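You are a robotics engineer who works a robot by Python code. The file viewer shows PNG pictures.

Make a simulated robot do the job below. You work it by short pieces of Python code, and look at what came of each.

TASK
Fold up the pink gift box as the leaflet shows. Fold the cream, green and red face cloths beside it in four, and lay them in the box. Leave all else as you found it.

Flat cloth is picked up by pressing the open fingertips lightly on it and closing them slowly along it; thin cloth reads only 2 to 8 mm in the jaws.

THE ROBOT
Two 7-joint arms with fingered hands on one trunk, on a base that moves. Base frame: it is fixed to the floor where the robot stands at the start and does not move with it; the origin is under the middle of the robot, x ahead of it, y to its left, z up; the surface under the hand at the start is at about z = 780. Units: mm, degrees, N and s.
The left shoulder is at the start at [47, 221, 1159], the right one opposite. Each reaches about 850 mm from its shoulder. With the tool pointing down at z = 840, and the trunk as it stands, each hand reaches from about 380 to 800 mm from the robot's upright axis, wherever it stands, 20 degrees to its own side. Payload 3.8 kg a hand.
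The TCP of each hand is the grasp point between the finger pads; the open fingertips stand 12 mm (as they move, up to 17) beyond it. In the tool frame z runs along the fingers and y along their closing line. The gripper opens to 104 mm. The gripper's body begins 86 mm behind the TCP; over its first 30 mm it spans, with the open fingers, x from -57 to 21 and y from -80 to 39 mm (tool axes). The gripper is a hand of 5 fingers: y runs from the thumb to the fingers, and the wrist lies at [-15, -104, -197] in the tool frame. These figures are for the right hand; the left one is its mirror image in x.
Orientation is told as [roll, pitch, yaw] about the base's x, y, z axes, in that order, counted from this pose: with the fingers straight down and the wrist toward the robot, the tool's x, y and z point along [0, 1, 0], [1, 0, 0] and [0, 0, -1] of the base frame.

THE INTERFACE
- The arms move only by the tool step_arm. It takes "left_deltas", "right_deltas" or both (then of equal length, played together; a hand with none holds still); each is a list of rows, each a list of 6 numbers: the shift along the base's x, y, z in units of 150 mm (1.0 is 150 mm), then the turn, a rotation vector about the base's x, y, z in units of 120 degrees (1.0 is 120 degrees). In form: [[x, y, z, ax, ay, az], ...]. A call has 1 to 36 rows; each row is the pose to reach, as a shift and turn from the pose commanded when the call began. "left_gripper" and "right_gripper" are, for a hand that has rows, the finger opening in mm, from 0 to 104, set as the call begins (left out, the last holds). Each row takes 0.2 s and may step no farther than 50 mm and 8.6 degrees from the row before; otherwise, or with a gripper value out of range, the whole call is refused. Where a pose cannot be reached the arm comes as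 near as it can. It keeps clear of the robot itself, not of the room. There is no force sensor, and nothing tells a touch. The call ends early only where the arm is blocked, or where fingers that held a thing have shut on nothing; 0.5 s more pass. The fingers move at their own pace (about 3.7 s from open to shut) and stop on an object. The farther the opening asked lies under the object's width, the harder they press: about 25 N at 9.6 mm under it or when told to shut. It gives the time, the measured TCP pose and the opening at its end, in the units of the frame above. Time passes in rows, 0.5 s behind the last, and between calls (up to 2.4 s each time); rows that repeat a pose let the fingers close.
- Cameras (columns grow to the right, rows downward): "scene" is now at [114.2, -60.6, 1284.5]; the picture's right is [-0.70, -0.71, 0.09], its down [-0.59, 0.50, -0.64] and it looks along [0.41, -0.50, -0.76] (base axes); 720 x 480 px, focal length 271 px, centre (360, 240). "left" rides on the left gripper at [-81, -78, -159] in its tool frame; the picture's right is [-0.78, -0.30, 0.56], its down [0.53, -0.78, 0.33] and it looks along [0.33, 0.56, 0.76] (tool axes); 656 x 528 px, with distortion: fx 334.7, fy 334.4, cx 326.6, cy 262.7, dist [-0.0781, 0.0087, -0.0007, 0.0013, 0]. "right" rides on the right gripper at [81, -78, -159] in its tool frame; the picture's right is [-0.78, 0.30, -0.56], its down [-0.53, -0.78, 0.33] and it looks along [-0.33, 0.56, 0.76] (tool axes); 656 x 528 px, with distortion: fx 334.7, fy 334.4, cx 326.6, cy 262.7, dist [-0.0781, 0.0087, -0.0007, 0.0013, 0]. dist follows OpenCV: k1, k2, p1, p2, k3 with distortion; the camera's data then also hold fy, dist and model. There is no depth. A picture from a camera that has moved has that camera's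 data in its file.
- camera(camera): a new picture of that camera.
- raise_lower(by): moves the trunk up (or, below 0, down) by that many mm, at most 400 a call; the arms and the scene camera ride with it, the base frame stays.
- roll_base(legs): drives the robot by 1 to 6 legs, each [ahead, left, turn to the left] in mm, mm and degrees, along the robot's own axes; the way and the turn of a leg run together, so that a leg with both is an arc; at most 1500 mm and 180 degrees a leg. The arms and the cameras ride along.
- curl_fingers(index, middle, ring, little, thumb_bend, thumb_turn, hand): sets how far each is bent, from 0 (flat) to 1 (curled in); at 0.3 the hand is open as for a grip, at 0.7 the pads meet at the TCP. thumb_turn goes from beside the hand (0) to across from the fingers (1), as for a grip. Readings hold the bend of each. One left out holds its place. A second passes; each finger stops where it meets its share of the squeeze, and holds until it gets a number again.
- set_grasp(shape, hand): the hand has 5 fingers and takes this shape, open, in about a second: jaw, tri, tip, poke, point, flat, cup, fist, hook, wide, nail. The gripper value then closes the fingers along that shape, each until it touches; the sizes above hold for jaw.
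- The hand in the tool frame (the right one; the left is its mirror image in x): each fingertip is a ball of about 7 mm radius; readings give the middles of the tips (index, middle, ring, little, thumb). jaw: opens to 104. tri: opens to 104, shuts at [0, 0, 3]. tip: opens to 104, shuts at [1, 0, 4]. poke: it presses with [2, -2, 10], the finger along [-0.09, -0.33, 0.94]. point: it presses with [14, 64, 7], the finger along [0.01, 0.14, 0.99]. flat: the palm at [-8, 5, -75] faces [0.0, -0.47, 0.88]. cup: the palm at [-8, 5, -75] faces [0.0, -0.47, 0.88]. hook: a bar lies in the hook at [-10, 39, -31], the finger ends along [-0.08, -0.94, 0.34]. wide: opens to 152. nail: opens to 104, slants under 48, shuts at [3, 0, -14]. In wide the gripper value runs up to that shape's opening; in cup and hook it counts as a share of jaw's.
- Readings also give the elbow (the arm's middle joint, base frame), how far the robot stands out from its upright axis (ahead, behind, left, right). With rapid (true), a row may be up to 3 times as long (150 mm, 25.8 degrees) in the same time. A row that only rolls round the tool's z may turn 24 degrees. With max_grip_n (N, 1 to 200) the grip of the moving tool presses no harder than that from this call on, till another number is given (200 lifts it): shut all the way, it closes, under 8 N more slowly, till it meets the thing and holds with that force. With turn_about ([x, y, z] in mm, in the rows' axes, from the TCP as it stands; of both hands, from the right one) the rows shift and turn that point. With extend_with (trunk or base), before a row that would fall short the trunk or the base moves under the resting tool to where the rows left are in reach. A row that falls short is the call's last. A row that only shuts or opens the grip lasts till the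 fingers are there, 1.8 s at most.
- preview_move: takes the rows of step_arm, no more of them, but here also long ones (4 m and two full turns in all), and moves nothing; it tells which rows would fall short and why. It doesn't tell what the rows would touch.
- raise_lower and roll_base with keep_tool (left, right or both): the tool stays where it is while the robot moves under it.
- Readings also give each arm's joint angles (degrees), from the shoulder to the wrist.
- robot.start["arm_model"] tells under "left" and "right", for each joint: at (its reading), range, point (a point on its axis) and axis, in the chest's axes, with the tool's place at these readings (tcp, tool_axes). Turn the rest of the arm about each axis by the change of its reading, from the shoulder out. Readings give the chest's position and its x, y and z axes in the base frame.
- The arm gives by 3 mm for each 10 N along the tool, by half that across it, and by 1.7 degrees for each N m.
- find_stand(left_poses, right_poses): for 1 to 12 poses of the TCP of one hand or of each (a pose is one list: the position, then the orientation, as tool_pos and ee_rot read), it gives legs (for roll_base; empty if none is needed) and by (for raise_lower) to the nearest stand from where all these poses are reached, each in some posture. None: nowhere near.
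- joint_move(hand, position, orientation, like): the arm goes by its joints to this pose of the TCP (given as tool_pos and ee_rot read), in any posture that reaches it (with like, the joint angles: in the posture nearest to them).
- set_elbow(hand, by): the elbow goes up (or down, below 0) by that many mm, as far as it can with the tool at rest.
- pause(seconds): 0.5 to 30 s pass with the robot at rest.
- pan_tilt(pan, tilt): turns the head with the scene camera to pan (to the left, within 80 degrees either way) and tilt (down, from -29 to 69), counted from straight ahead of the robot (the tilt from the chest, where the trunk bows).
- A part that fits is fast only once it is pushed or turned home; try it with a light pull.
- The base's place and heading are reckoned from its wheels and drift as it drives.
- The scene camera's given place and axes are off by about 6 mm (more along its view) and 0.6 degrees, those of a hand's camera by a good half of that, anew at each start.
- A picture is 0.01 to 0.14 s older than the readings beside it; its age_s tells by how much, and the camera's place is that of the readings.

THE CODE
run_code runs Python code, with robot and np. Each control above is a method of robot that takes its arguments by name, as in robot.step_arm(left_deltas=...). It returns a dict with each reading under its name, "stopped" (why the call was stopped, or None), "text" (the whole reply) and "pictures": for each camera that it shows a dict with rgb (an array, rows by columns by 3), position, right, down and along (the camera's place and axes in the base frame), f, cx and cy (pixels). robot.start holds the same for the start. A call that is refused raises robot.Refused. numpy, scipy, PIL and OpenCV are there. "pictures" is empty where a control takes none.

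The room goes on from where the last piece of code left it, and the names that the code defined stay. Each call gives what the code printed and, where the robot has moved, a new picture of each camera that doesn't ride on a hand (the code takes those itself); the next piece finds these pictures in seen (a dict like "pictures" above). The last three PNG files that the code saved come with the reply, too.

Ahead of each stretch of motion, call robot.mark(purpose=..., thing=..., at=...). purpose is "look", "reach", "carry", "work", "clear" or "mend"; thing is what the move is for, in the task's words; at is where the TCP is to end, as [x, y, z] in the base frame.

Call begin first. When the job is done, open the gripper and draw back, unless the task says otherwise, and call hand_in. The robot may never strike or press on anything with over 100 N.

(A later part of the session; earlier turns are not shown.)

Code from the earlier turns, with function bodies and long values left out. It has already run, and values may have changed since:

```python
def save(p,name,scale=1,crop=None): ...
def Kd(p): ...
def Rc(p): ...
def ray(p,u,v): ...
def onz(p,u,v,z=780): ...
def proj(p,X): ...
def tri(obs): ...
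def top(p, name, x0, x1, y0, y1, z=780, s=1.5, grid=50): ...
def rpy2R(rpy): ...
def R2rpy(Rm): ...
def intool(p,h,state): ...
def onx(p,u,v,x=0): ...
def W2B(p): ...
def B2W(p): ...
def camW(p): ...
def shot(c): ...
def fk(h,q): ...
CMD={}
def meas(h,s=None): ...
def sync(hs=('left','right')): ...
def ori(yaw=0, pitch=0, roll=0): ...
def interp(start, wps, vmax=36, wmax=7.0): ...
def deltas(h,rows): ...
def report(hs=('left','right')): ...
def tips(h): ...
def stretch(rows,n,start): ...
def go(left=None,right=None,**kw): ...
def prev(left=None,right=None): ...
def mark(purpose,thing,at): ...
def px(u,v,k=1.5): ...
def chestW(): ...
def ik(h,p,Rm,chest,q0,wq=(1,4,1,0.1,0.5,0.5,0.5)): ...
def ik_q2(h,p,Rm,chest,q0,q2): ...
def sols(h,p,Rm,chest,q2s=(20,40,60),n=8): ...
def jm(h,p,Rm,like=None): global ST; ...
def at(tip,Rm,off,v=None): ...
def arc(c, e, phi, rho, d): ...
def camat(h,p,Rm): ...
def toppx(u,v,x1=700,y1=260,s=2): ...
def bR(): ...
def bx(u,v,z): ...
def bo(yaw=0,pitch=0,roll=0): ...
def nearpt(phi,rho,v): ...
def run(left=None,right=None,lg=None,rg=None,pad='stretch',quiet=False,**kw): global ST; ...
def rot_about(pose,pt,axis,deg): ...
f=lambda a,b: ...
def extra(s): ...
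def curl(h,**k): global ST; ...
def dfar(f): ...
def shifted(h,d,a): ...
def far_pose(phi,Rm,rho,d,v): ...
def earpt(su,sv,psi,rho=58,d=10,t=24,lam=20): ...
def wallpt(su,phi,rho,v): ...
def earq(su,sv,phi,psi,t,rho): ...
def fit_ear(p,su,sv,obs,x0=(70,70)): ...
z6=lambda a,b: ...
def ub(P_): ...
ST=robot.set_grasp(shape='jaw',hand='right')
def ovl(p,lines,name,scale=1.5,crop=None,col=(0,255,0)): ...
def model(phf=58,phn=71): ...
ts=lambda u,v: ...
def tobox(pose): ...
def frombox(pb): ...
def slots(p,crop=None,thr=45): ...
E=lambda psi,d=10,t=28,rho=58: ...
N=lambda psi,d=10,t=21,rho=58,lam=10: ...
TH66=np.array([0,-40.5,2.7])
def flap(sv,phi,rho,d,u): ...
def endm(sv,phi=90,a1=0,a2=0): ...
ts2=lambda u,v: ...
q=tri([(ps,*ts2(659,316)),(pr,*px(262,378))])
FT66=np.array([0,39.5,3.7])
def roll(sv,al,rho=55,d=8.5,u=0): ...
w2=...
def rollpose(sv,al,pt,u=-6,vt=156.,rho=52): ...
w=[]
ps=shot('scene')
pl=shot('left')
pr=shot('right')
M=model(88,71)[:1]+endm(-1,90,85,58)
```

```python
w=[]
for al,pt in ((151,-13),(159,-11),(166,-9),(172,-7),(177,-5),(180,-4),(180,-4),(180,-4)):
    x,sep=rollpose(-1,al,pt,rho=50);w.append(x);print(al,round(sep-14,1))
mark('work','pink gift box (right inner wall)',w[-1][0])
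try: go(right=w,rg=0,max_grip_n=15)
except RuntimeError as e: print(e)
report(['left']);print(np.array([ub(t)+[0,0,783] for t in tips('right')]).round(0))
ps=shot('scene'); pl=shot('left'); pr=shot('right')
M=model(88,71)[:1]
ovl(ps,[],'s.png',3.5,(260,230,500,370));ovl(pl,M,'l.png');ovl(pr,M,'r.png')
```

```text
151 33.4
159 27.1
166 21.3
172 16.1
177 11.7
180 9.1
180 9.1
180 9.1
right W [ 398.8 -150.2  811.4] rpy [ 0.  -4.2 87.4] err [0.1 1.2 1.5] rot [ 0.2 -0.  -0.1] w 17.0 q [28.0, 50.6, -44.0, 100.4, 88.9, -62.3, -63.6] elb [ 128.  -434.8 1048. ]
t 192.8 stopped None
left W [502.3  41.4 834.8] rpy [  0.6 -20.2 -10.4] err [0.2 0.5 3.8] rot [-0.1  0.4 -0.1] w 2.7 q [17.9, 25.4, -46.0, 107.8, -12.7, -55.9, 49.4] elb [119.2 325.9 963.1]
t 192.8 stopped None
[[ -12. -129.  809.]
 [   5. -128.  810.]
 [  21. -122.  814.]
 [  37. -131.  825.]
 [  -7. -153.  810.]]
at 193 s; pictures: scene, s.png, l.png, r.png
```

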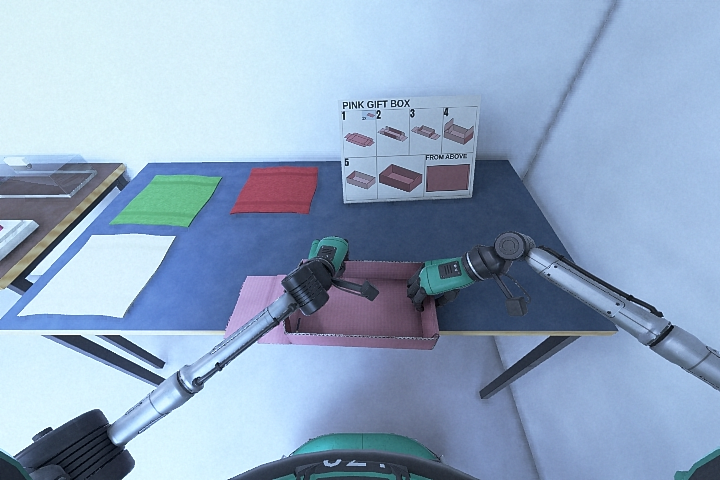

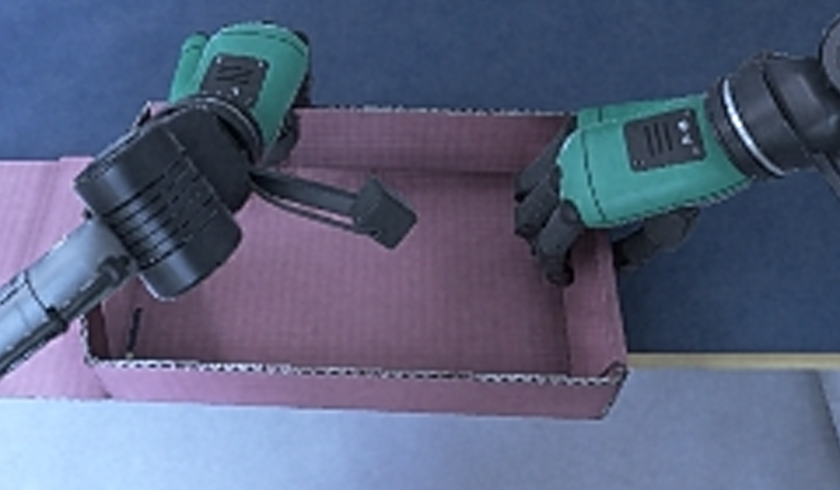

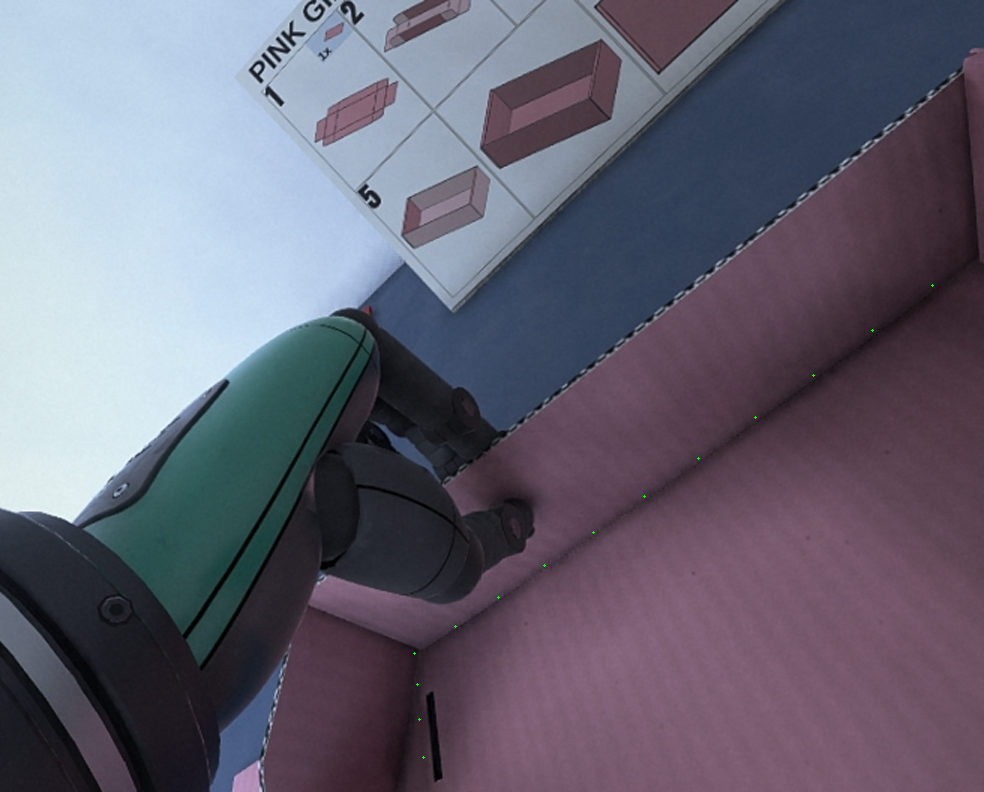

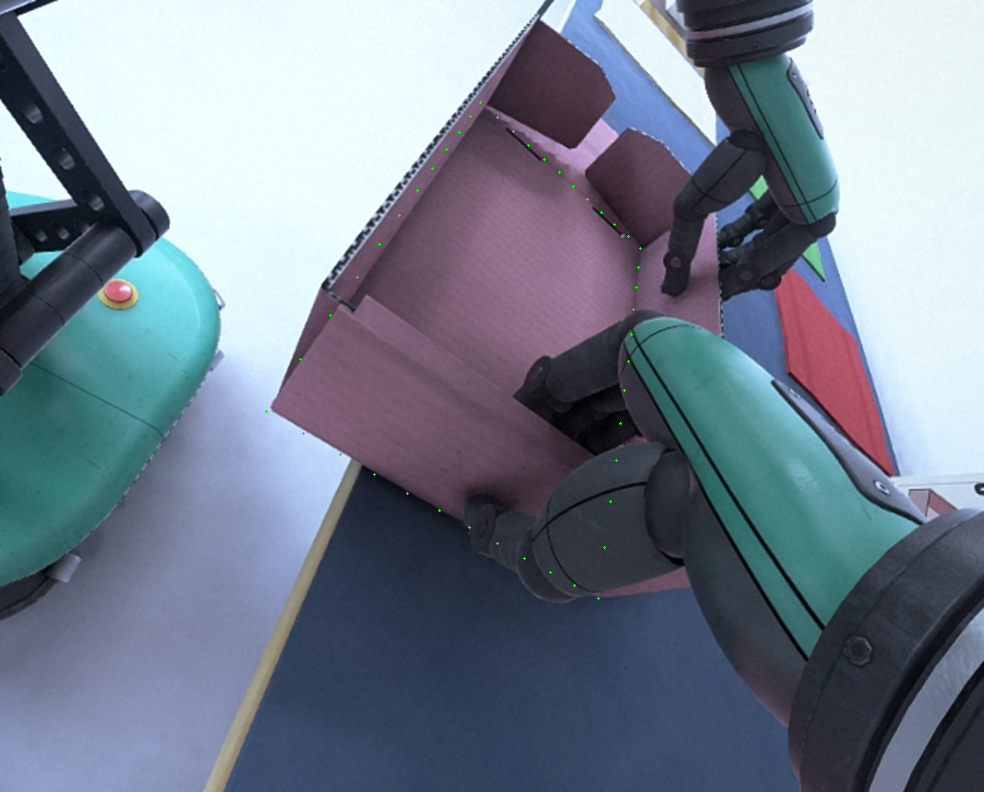

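```python
print(ST['text'][:900])
ps=shot('scene'); pl=shot('left'); pr=shot('right');r_=robot.camera(camera='scene');print(r_['text'])
M=endm(-1,90,90,90)
ovl(pl,M,'l.png',4,(560,10,656,210));ovl(pr,M,'r.png',4,(170,170,380,330));ovl(ps,M,'s.png',7,(380,250,470,360))
```

```text
time_s: 192.8
left_tool_pos: [490.9, -114.1, 834.8]
left_ee_rot: [0.6, -20.2, -28.2]
left_gripper_width: 2.7
left_shape: jaw
left_bend: [0.7, 0.72, 0.72, 0.72, 0.66, 1.0]
left_fingertips: [[-8.0, 2.9, 4.5], [10.1, 1.6, 0.3], [27.1, -0.1, -2.2], [41.8, 2.7, -12.1], [-0.2, -11.2, 2.3]]
left_joint angles: [17.9, 25.4, -46.0, 107.8, -12.7, -55.9, 49.4]
left_elbow: [213.1, 273.9, 963.1]
right_tool_pos: [333.8, -264.9, 811.4]
right_ee_rot: [0.0, -4.2, 69.6]
right_gripper_width: 17.0
right_shape: jaw
right_bend: [0.65, 0.65, 0.59, 0.67, 0.63, 1.0]
right_fingertips: [[5.8, 14.1, 3.0], [-10.9, 15.1, 3.0], [-27.1, 21.9, -0.8], [-42.9, 13.6, -12.7], [1.0, -9.5, 0.7]]
right_joint angles: [28.0, 50.6, -44.0, 100.4, 88.9, -62.3, -63.6]
right_elbow: [-11.0, -453.1, 1048.0]
right joints allow a turn about the tool's z of: [180.0, -140.0]
trunk travel left (down, up): [-297.0, 160.0]
robot x, y, heading:
taken
at 193 s; pictures: l.png, r.png, s.png
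```

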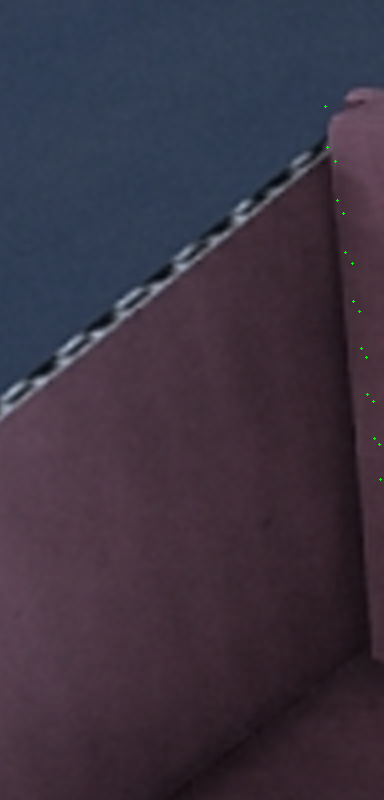

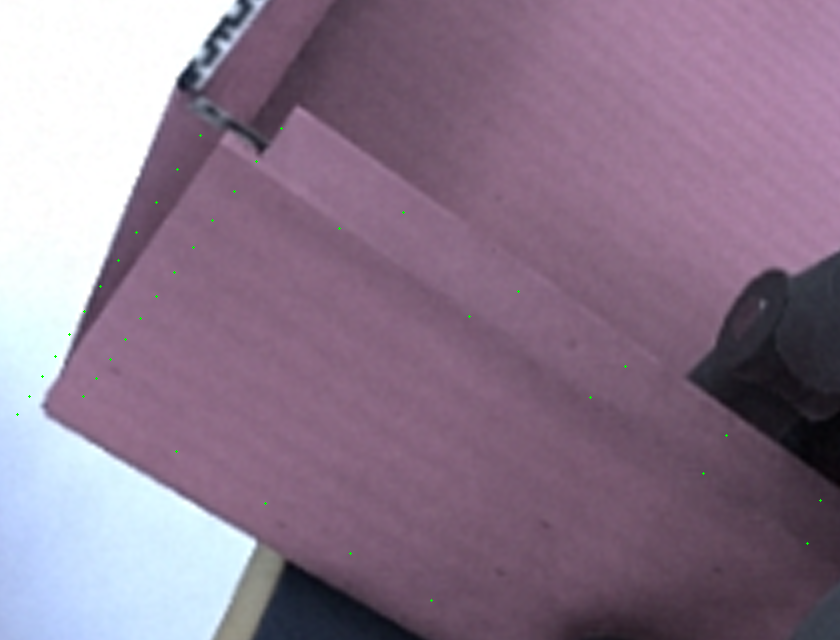

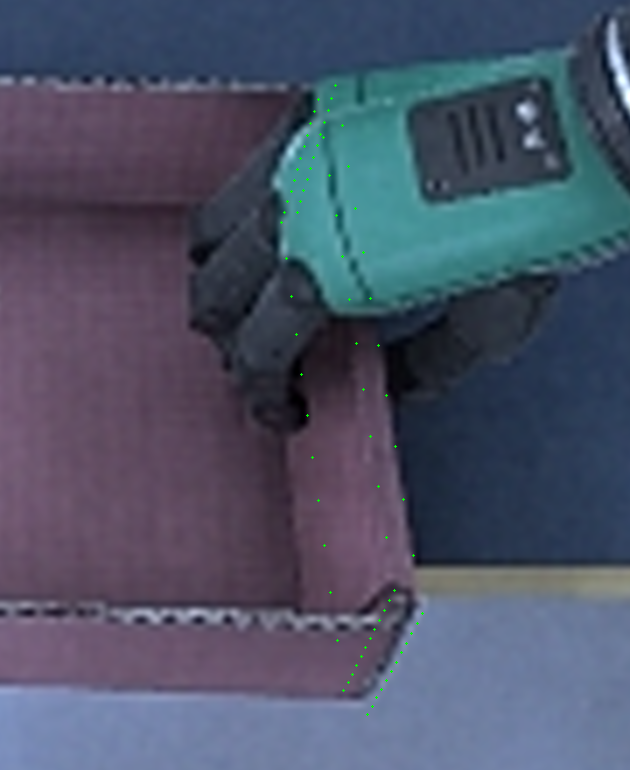

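```python
P,Rm=CMD['right']
mark('work','pink gift box (right inner wall, tabs into slots)',P+[0,0,-5])
try: go(right=[(P+bR()@[0,1.5,0],Rm)]*4,rg=0,max_grip_n=25)
except RuntimeError as e: print(e)
print(np.array([ub(t)+[0,0,783] for t in tips('right')]).round(1))
ps=shot('scene'); pl=shot('left'); pr=shot('right')
M=endm(-1,90,90,90)
ovl(pl,M,'l.png',4,(560,10,656,210));ovl(pr,M,'r.png',4,(170,170,380,330));ovl(ps,M,'s.png',7,(380,250,470,360))
```

```text
right W [ 398.8 -150.1  811.2] rpy [-0.  -4.2 87.6] err [ 0.  -0.2  1.3] rot [ 0.2 -0.   0.1] w 13.7 q [28.1, 50.5, -44.1, 100.3, 88.8, -62.4, -63.6] elb [ 128.  -434.8 1048. ]
t 194.1 stopped None
[[ -11.6 -130.5  809. ]
 [   3.9 -130.4  809.2]
 [  20.6 -128.9  813.4]
 [  36.  -131.5  824.6]
 [  -7.  -152.9  809.8]]
at 194 s; pictures: scene, l.png, r.png, s.png
```

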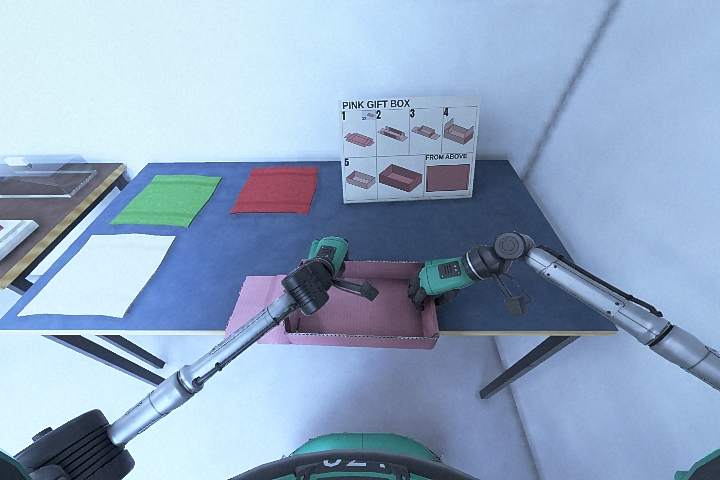

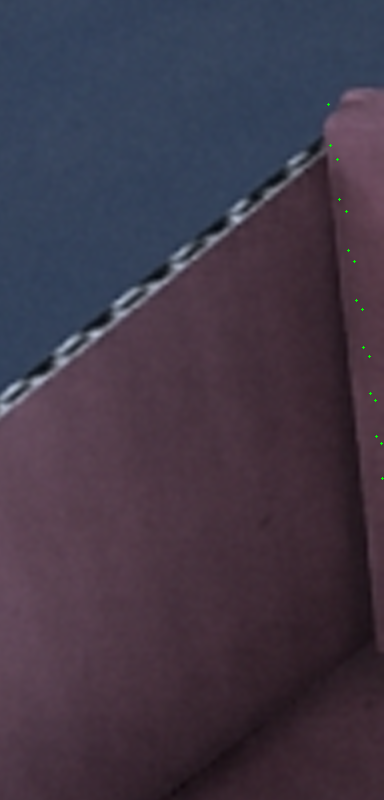

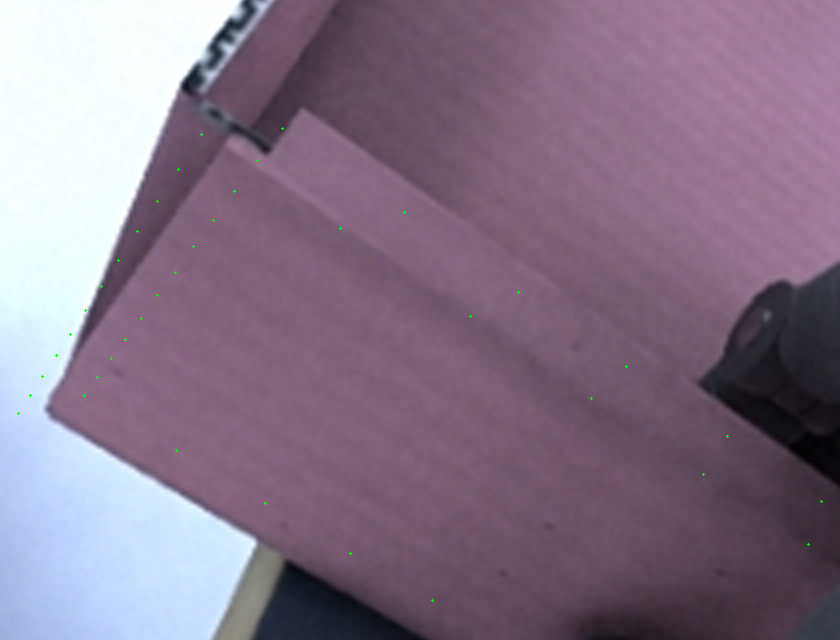

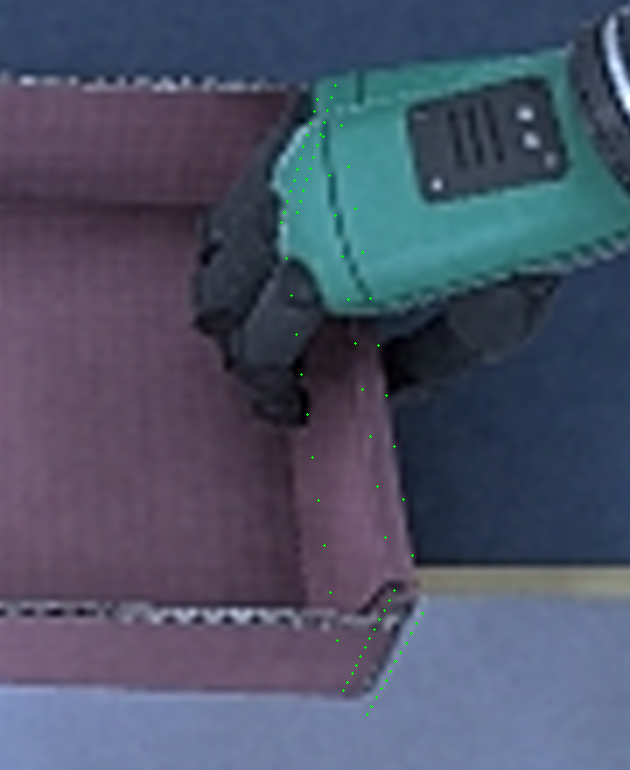

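```python
P,Rm=CMD['right']
try: go(right=[(P+[0,0,-6],Rm,2)])
except RuntimeError as e: print(e)
print(np.array([ub(t)+[0,0,783] for t in tips('right')]).round(1))
ps=shot('scene'); pl=shot('left'); pr=shot('right')
M=endm(-1,90,90,90)
ovl(pl,M,'l.png',4,(560,10,656,210));ovl(pr,M,'r.png',4,(170,170,380,330));ovl(ps,M,'s.png',7,(380,250,470,360))
```

```text
right W [ 398.8 -149.5  810.3] rpy [-0.2 -4.3 87.6] err [0.  0.3 6.4] rot [ 0.3 -0.2  0.1] w 13.5 q [28.0, 50.4, -44.1, 100.1, 88.9, -62.3, -64.0] elb [ 127.6 -433.7 1046.9]
t 194.9 stopped None
[[ -10.8 -130.4  808.8]
 [   3.9 -129.8  808.3]
 [  22.  -130.4  812.6]
 [  36.  -131.   823.9]
 [  -6.9 -152.4  808.9]]
at 195 s; pictures: scene, l.png, r.png, s.png
```

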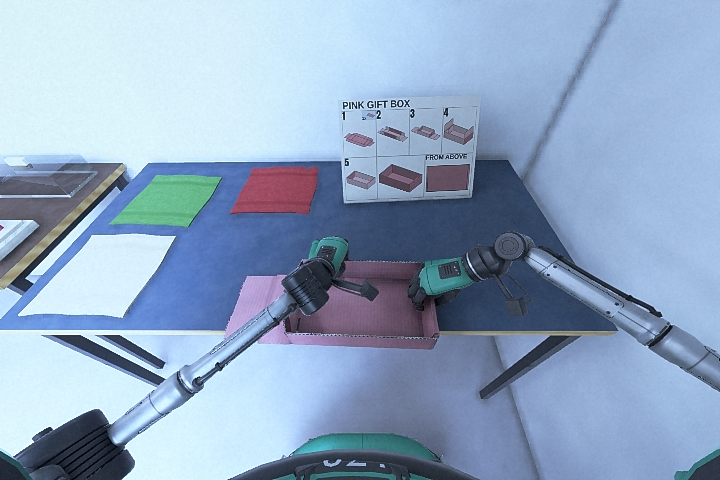

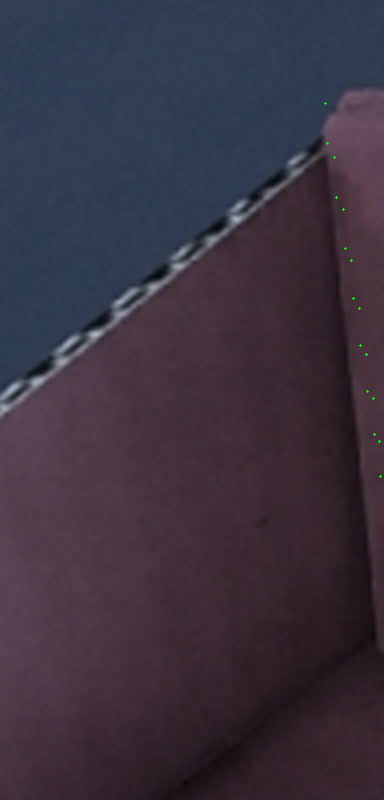

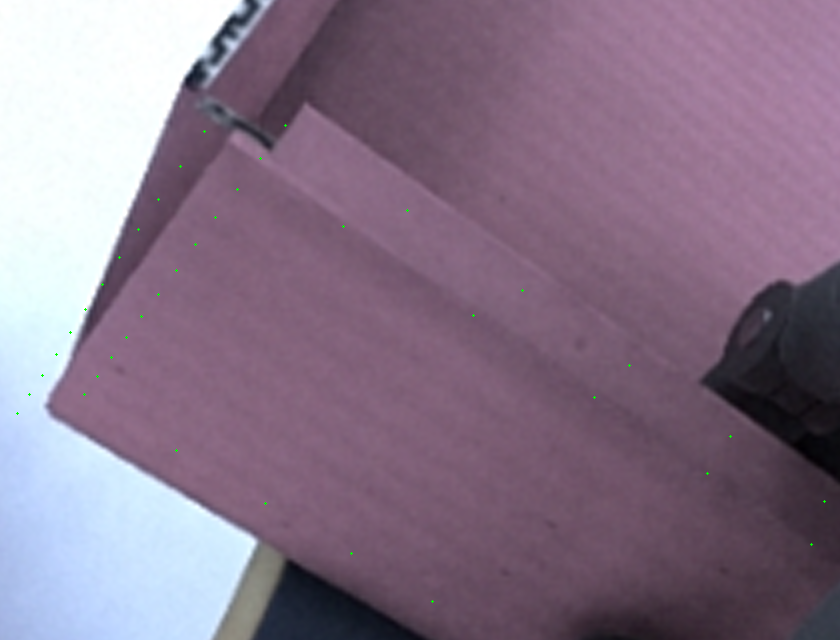

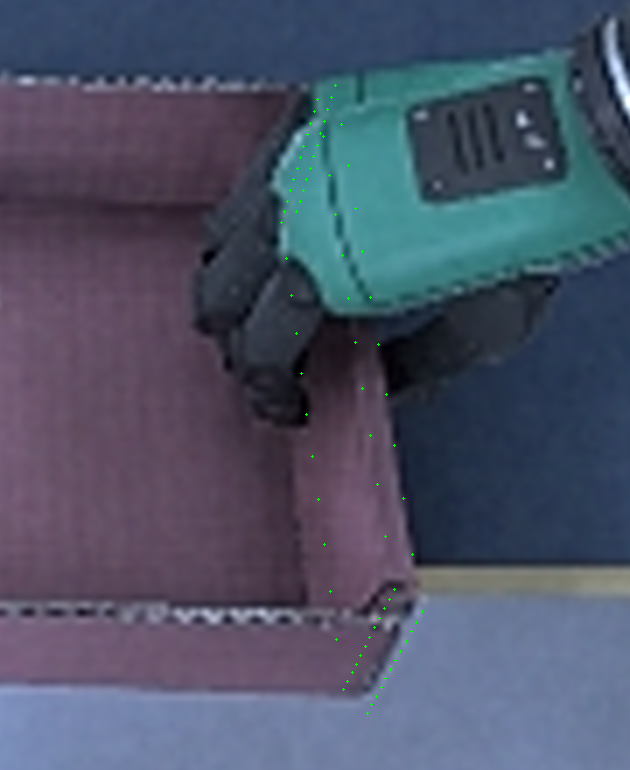

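```python
P,Rm=CMD['right']
mark('clear','pink gift box (right end wall)',P+[0,0,10])
try: go(right=[(P+[0,0,6],Rm),(P+[0,1,7],Rm),(P+[0,2,9],Rm),(P+[0,3,12],Rm)],rg=42)
except RuntimeError as e: print(e)
print(np.array([ub(t)+[0,0,783] for t in tips('right')]).round(1))
ps=shot('scene'); pl=shot('left'); pr=shot('right')
M=endm(-1,90,90,90)
ovl(pl,M,'l.png',4,(560,10,656,210));ovl(pr,M,'r.png',4,(170,170,380,330));ovl(ps,M,'s.png',7,(380,250,470,360))
```

```text
right W [ 398.7 -146.1  816.6] rpy [ 0.  -4.2 87.4] err [-0.   0.8  0.7] rot [ 0.2 -0.  -0.1] w 47.5 q [28.4, 50.5, -44.0, 101.2, 88.5, -62.6, -62.4] elb [ 129.1 -434.7 1048.2]
t 196.2 stopped None
[[ -11.8 -106.6  815.6]
 [   5.1 -104.8  816. ]
 [  20.9 -110.7  819.3]
 [  36.7 -110.8  830.6]
 [  -6.  -169.   813.1]]
at 197 s; pictures: scene, l.png, r.png, s.png
```

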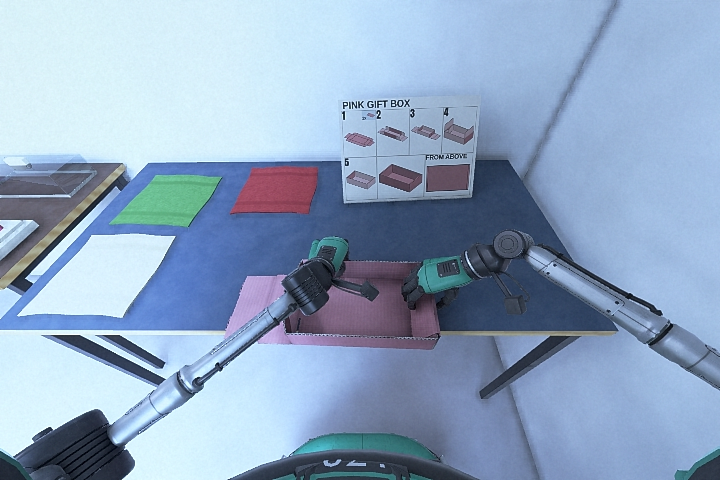

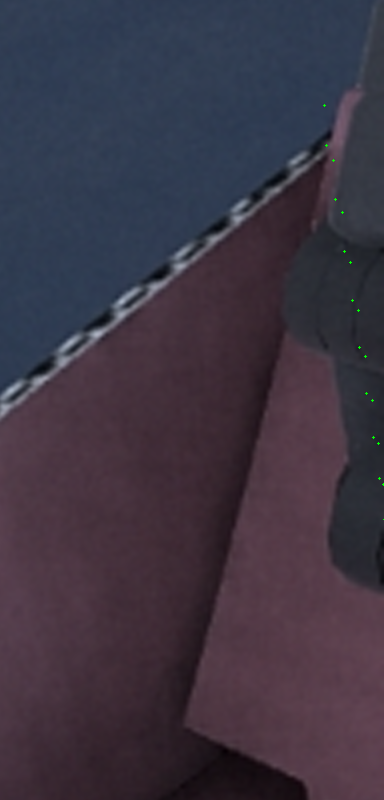

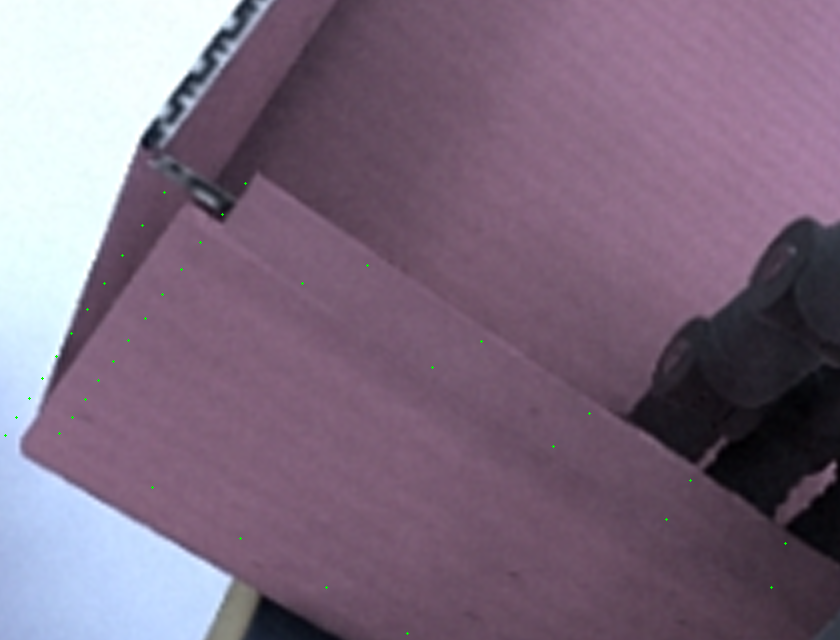

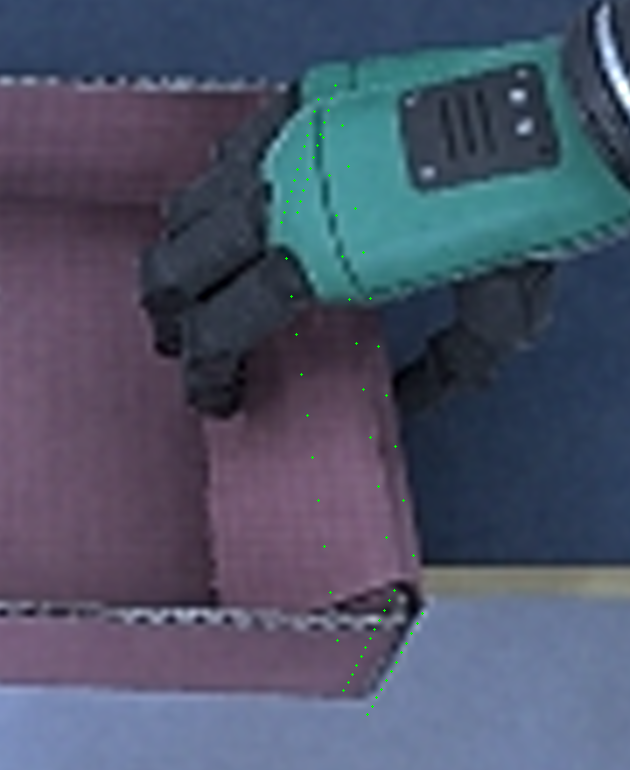

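```python
def ray(p,u,v):
    a=onz(p,u,v,700.);d=a-p['position'];return d/np.linalg.norm(d)
def onplane(p,u,v,ax,val):
    o=ub(p['position'])+[0,0,783];d=bR().T@ray(p,u,v);t=(val-o[ax])/d[ax];return o+t*d
cr=lambda u,v:(170+(u+.5)/4-.5,170+(v+.5)/4-.5)
cs=lambda u,v:(380+(u+.5)/7-.5,250+(v+.5)/7-.5)
cl=lambda u,v:(560+(u+.5)/4-.5,10+(v+.5)/4-.5)
for nm,a,b in (('wall top corner',(146,143),(422,612)),('outer top',(190,207),(418,592)),('base corner',(22,450),(372,697))):
    q=tri([(pr,*cr(*a)),(ps,*cs(*b))]);print(nm,(ub(q[0])+[0,0,783]).round(1),np.round(q[1],1), onplane(pr,*cr(*a),1,-149.5).round(1))
print('strip inner',onplane(pr,*cr(260,175),0,-80).round(1),onplane(pr,*cr(225,222),0,-80).round(1))
print('inner foot far',onplane(pl,*cl(186,722),0,82).round(1), 'top',onplane(pl,*cl(343,92),0,82).round(1),'far wall top',onplane(pl,*cl(325,140),0,86.5).round(1),onplane(pl,*cl(2,405),0,86.5).round(1))
save(pr,'r.png',1.5);save(pl,'l.png',1.5)
```

```text
Traceback (most recent call last):
  File "code109", line 2, in ray
    a=onz(p,u,v,700.);d=a-p['position'];return d/np.linalg.norm(d)
  File "code2", line 14, in onz
    r=ray(p,u,v);o=np.array(p['position']);return o+r*(z-o[2])/r[2]
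  File "code109", line 2, in ray
    a=onz(p,u,v,700.);d=a-p['position'];return d/np.linalg.norm(d)
  File "code2", line 14, in onz
    r=ray(p,u,v);o=np.array(p['position']);return o+r*(z-o[2])/r[2]
RecursionError: maximum recursion depth exceeded
at 197 s; pictures: none, as the robot has not moved
```

```python
import linecache
src=''.join(linecache.getlines('code2'))
i=src.index('def ray');j=src.index('def ',i+5);print(src[i:j]);exec(src[i:j])
for nm,a,b in (('wall top corner',(146,143),(422,612)),('outer top',(190,207),(418,592)),('base corner',(22,450),(372,697))):
    cr=lambda u,v:(170+(u+.5)/4-.5,170+(v+.5)/4-.5)
    cs=lambda u,v:(380+(u+.5)/7-.5,250+(v+.5)/7-.5)
    cl=lambda u,v:(560+(u+.5)/4-.5,10+(v+.5)/4-.5)
    q=tri([(pr,*cr(*a)),(ps,*cs(*b))]);print(nm,(ub(q[0])+[0,0,783]).round(1),np.round(q[1],1), onplane(pr,*cr(*a),1,-149.5).round(1))
print('strip inner',onplane(pr,*cr(260,175),0,-80).round(1),onplane(pr,*cr(225,222),0,-80).round(1))
print('inner foot far',onplane(pl,*cl(186,722),0,82).round(1), 'top',onplane(pl,*cl(343,92),0,82).round(1),'far wall top',onplane(pl,*cl(325,140),0,86.5).round(1),onplane(pl,*cl(2,405),0,86.5).round(1))
save(pr,'r.png',1.5);save(pl,'l.png',1.5)
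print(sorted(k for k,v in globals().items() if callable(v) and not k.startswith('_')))
```

```text
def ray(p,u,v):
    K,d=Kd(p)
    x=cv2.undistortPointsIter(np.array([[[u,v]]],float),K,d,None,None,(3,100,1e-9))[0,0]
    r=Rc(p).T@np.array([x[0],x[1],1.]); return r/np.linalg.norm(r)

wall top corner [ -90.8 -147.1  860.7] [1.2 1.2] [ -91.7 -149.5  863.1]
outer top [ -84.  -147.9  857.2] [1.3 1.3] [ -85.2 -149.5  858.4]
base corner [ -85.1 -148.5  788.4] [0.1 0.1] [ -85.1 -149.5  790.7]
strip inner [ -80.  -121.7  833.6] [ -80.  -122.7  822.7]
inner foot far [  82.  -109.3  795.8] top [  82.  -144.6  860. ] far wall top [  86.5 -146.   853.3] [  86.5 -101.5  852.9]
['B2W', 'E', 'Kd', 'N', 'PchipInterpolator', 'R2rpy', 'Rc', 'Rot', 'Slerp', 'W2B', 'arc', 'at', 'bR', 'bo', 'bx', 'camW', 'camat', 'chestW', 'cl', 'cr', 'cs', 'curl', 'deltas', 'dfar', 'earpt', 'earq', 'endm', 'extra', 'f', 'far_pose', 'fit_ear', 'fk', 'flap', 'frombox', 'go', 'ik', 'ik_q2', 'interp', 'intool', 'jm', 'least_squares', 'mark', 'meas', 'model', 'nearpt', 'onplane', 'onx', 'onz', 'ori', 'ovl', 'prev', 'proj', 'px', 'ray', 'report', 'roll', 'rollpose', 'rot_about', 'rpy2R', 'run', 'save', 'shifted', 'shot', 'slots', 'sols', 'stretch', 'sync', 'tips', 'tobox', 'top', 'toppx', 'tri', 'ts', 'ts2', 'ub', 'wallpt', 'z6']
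at 197 s; pictures: r.png, l.png
```

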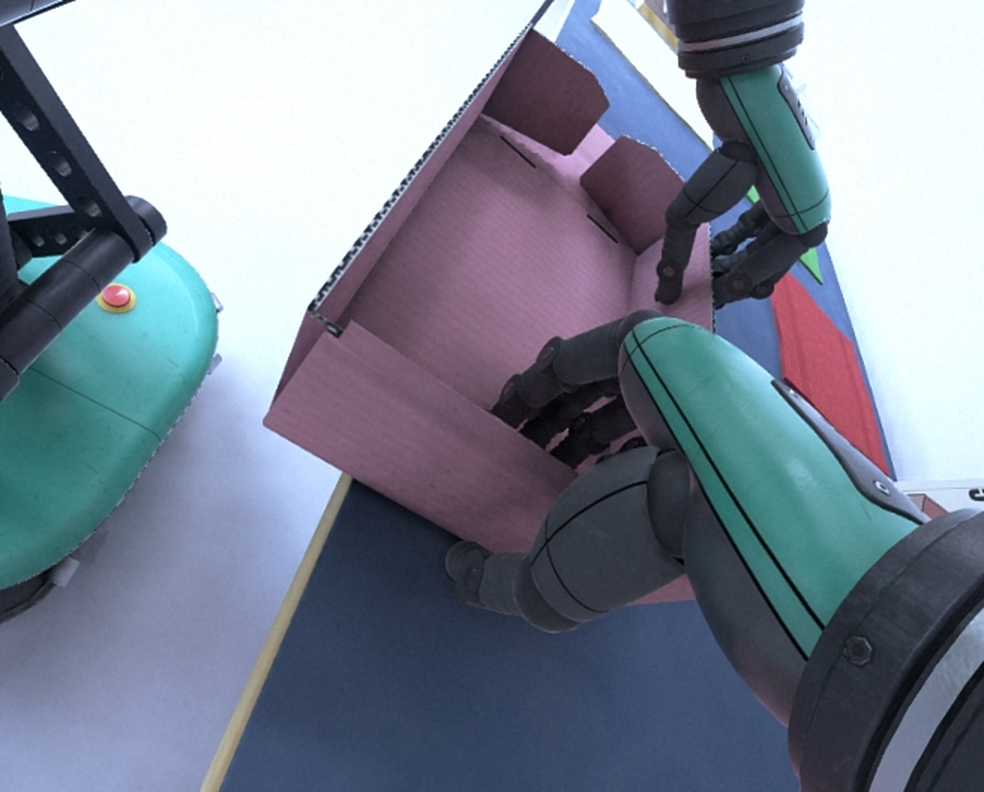

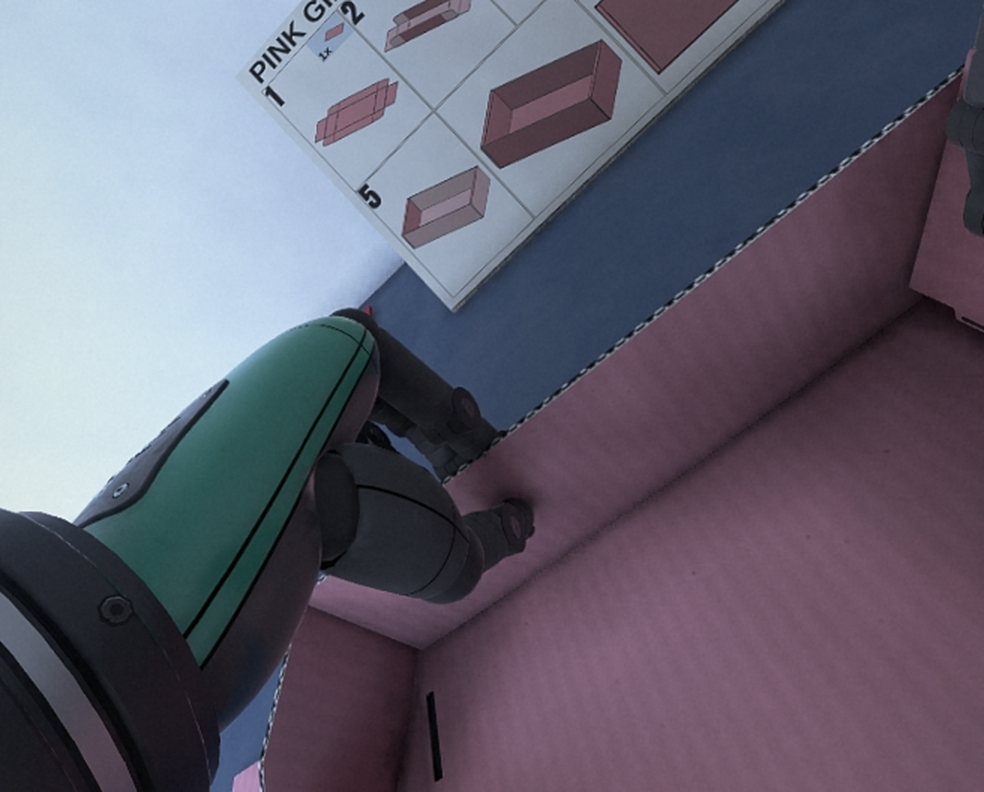

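```python
w=[]
for al,rho in ((153,56),(160,59),(166,60),(172,61),(177,61.5),(180,61.5),(180,61.5),(180,61.5),(180,61.5)):
    x,sep=rollpose(-1,al,-3,rho=rho,u=-8,vt=155);w.append((x[0]+bR()@[0,1.0,0],x[1]));print(al,round(sep-14,1),(ub(x[0])+[0,0,783]).round(1))
mark('work','pink gift box (right inner wall, tabs into slots)',w[-1][0])
try: go(right=w,rg=0,max_grip_n=30)
except RuntimeError as e: print(e)
print(np.array([ub(t)+[0,0,783] for t in tips('right')]).round(1))
ps=shot('scene'); pl=shot('left'); pr=shot('right')
M=endm(-1,90,90,90)
ovl(pl,M,'l.png',4,(560,10,656,210));ovl(pr,M,'r.png',4,(170,130,380,300));ovl(ps,M,'s.png',7,(380,250,470,360))
```

```text
153 32.6 [  -8.  -131.9  813.4]
160 27.7 [  -8.  -134.4  807.1]
166 22.3 [  -8.  -137.1  803.6]
172 16.4 [  -8.  -140.   800.7]
177 11.2 [  -8.  -142.6  799.1]
180 8.0 [  -8.  -144.2  798.6]
180 8.0 [  -8.  -144.2  798.6]
180 8.0 [  -8.  -144.2  798.6]
180 8.0 [  -8.  -144.2  798.6]
right W [ 396.  -149.1  800.8] rpy [ 0.  -3.3 87.4] err [-0.7  0.6  2.2] rot [ 0.3 -0.  -0.1] w 14.7 q [27.6, 50.0, -44.8, 99.8, 87.3, -61.8, -63.4] elb [ 127.4 -432.8 1045.1]
t 199.1 stopped None
[[ -14.1 -130.2  798.8]
 [   1.  -129.6  799.6]
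 [  18.6 -128.5  802.5]
 [  33.5 -128.6  813.6]
 [ -10.4 -149.   799.3]]
at 199 s; pictures: scene, l.png, r.png, s.png
```

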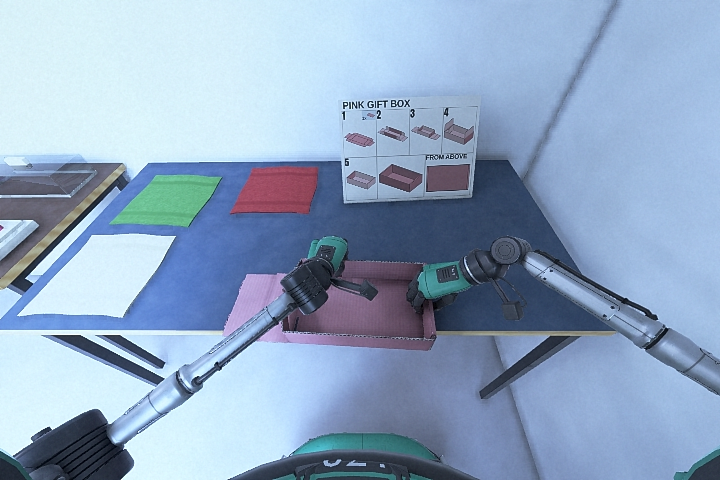

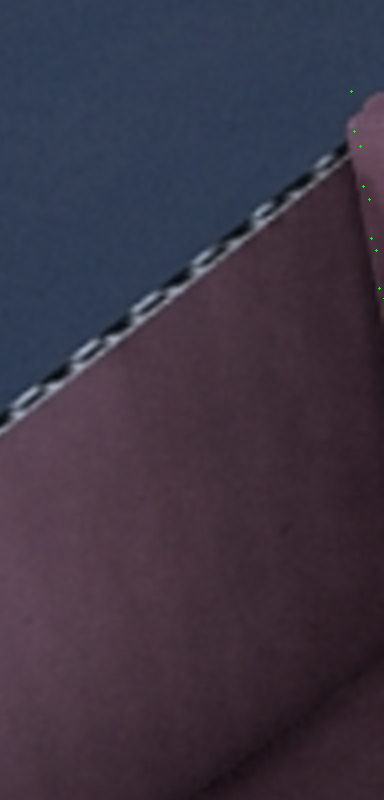

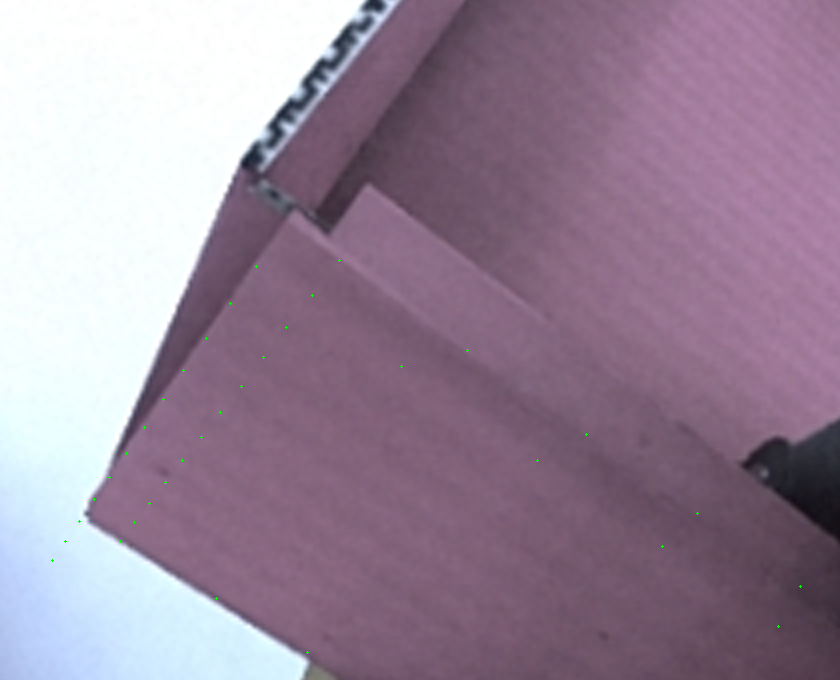

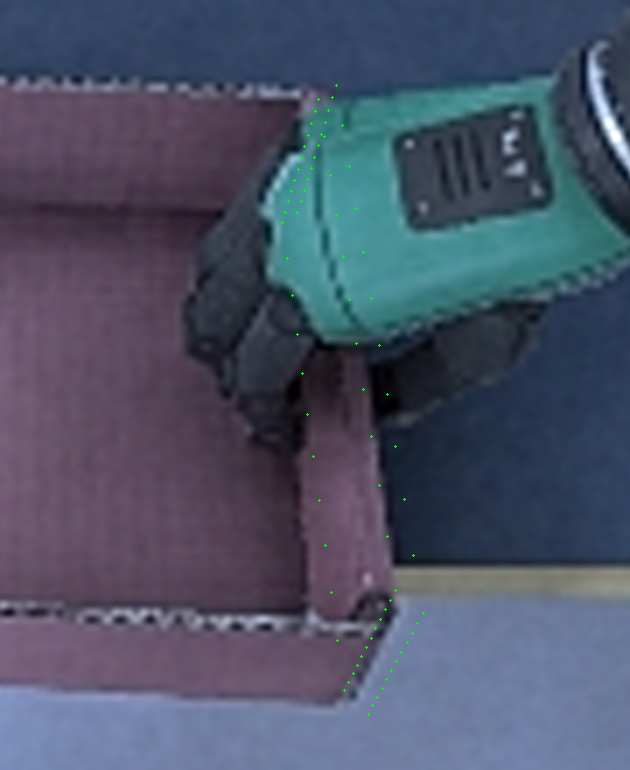

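```python
pr0=pr
P,Rm=CMD['right']
try: go(right=[(P+[0,0,-7],Rm,2.5)])
except RuntimeError as e: print(e)
print(np.array([ub(t)+[0,0,783] for t in tips('right')]).round(1))
ps=shot('scene'); pl=shot('left'); pr=shot('right')
M=endm(-1,90,90,90)
ovl(pl,M,'l.png',4,(560,10,656,210));ovl(pr,M,'r.png',4,(170,130,380,300));ovl(ps,M,'s.png',7,(380,250,470,360))
```

```text
right W [ 396.5 -148.8  800.3] rpy [-0.1 -3.4 87.6] err [-0.3  0.9  8.7] rot [ 0.4 -0.1  0.1] w 14.2 q [27.6, 49.7, -44.7, 99.3, 87.5, -61.9, -64.0] elb [ 128.  -431.5 1044.1]
t 200.1 stopped None
[[ -13.7 -130.   798.3]
 [   2.8 -129.2  798.4]
 [  20.  -129.8  802.1]
 [  34.1 -130.7  813.2]
 [  -9.9 -148.7  798.8]]
at 200 s; pictures: scene, l.png, r.png, s.png
```

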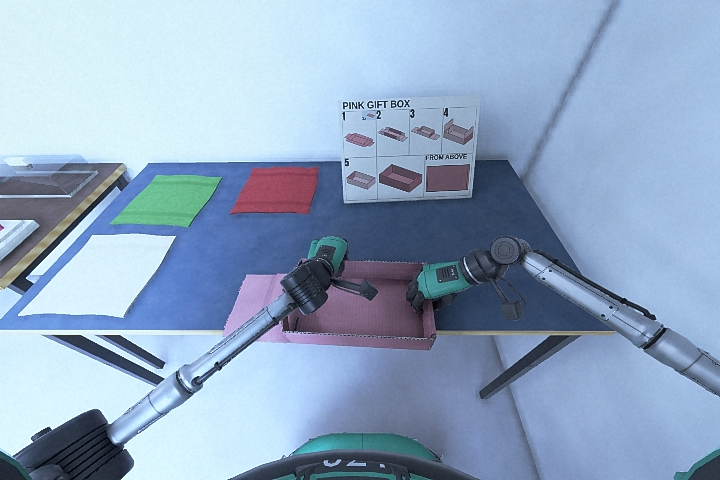

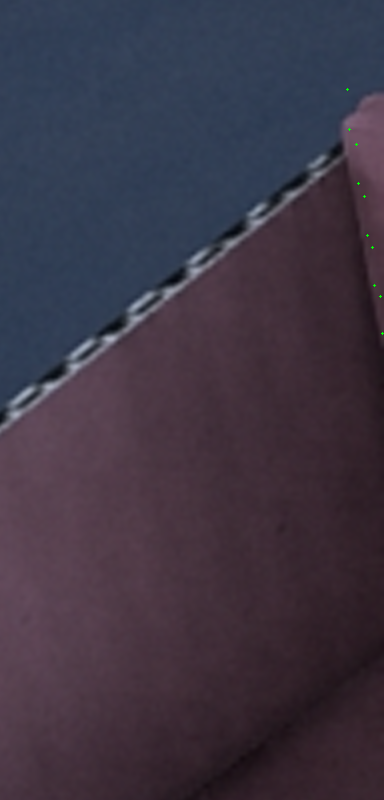

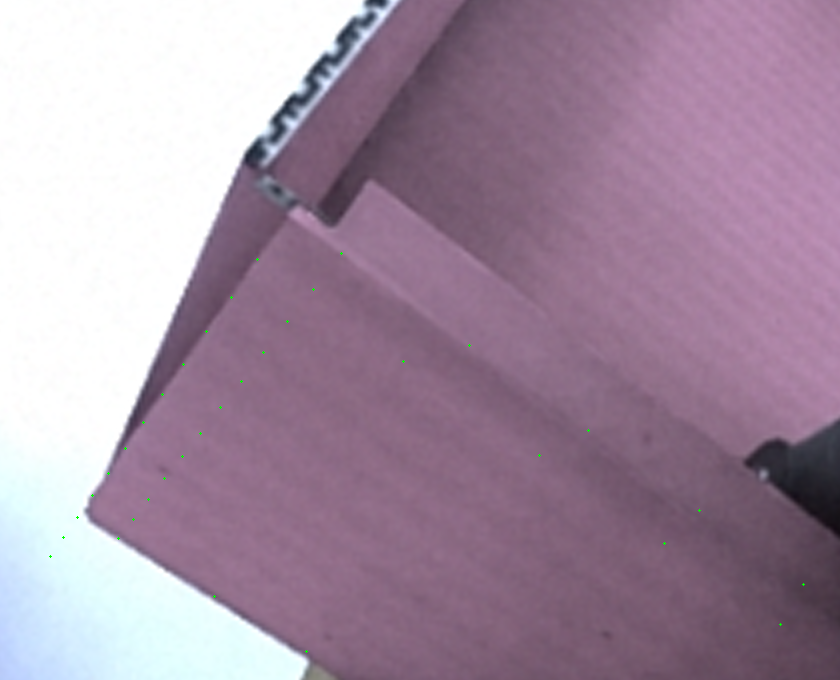

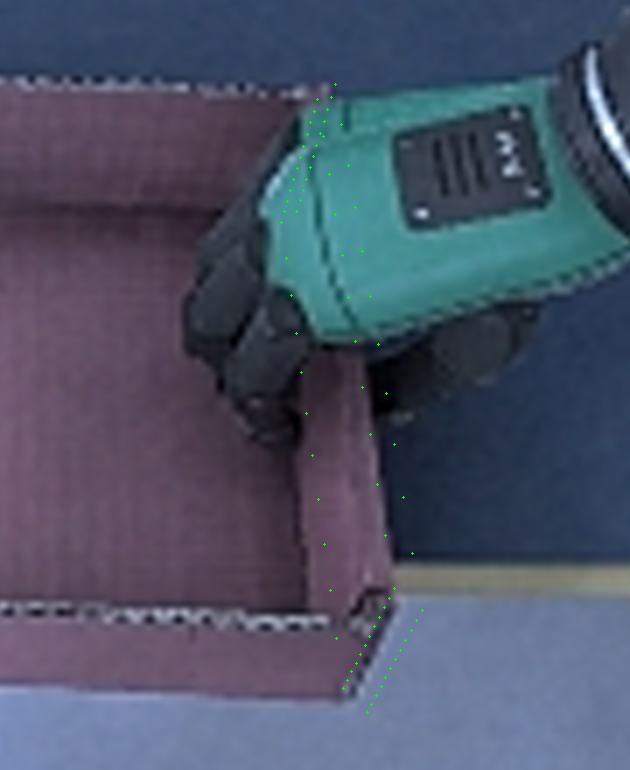

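```python
P,Rm=CMD['right']
mark('clear','pink gift box (right end wall)',P+[0,0,10])
try: go(right=[(P+[0,1,8],Rm),(P+[0,2,9],Rm),(P+[0,3,10],Rm)],rg=32)
except RuntimeError as e: print(e)
print(np.array([ub(t)+[0,0,783] for t in tips('right')]).round(1))
ps=shot('scene'); pl=shot('left'); pr=shot('right')
M=endm(-1,90,90,90)
ovl(pl,M,'l.png',4,(560,10,656,210));ovl(pr,M,'r.png',4,(170,130,380,300));ovl(ps,M,'s.png',7,(380,250,470,360))
```

```text
right W [ 396.2 -145.7  802.3] rpy [ 0.  -3.3 87.4] err [-0.6  1.1  0.7] rot [ 0.3 -0.  -0.1] w 31.3 q [27.8, 49.7, -44.9, 100.2, 86.8, -61.9, -62.7] elb [ 128.  -431.5 1044.1]
t 201.2 stopped None
[[ -14.7 -115.7  799.2]
 [   2.1 -115.8  801. ]
 [  19.1 -117.   803.6]
 [  32.6 -115.5  815.8]
 [ -10.4 -158.8  799.7]]
at 201 s; pictures: scene, l.png, r.png, s.png
```

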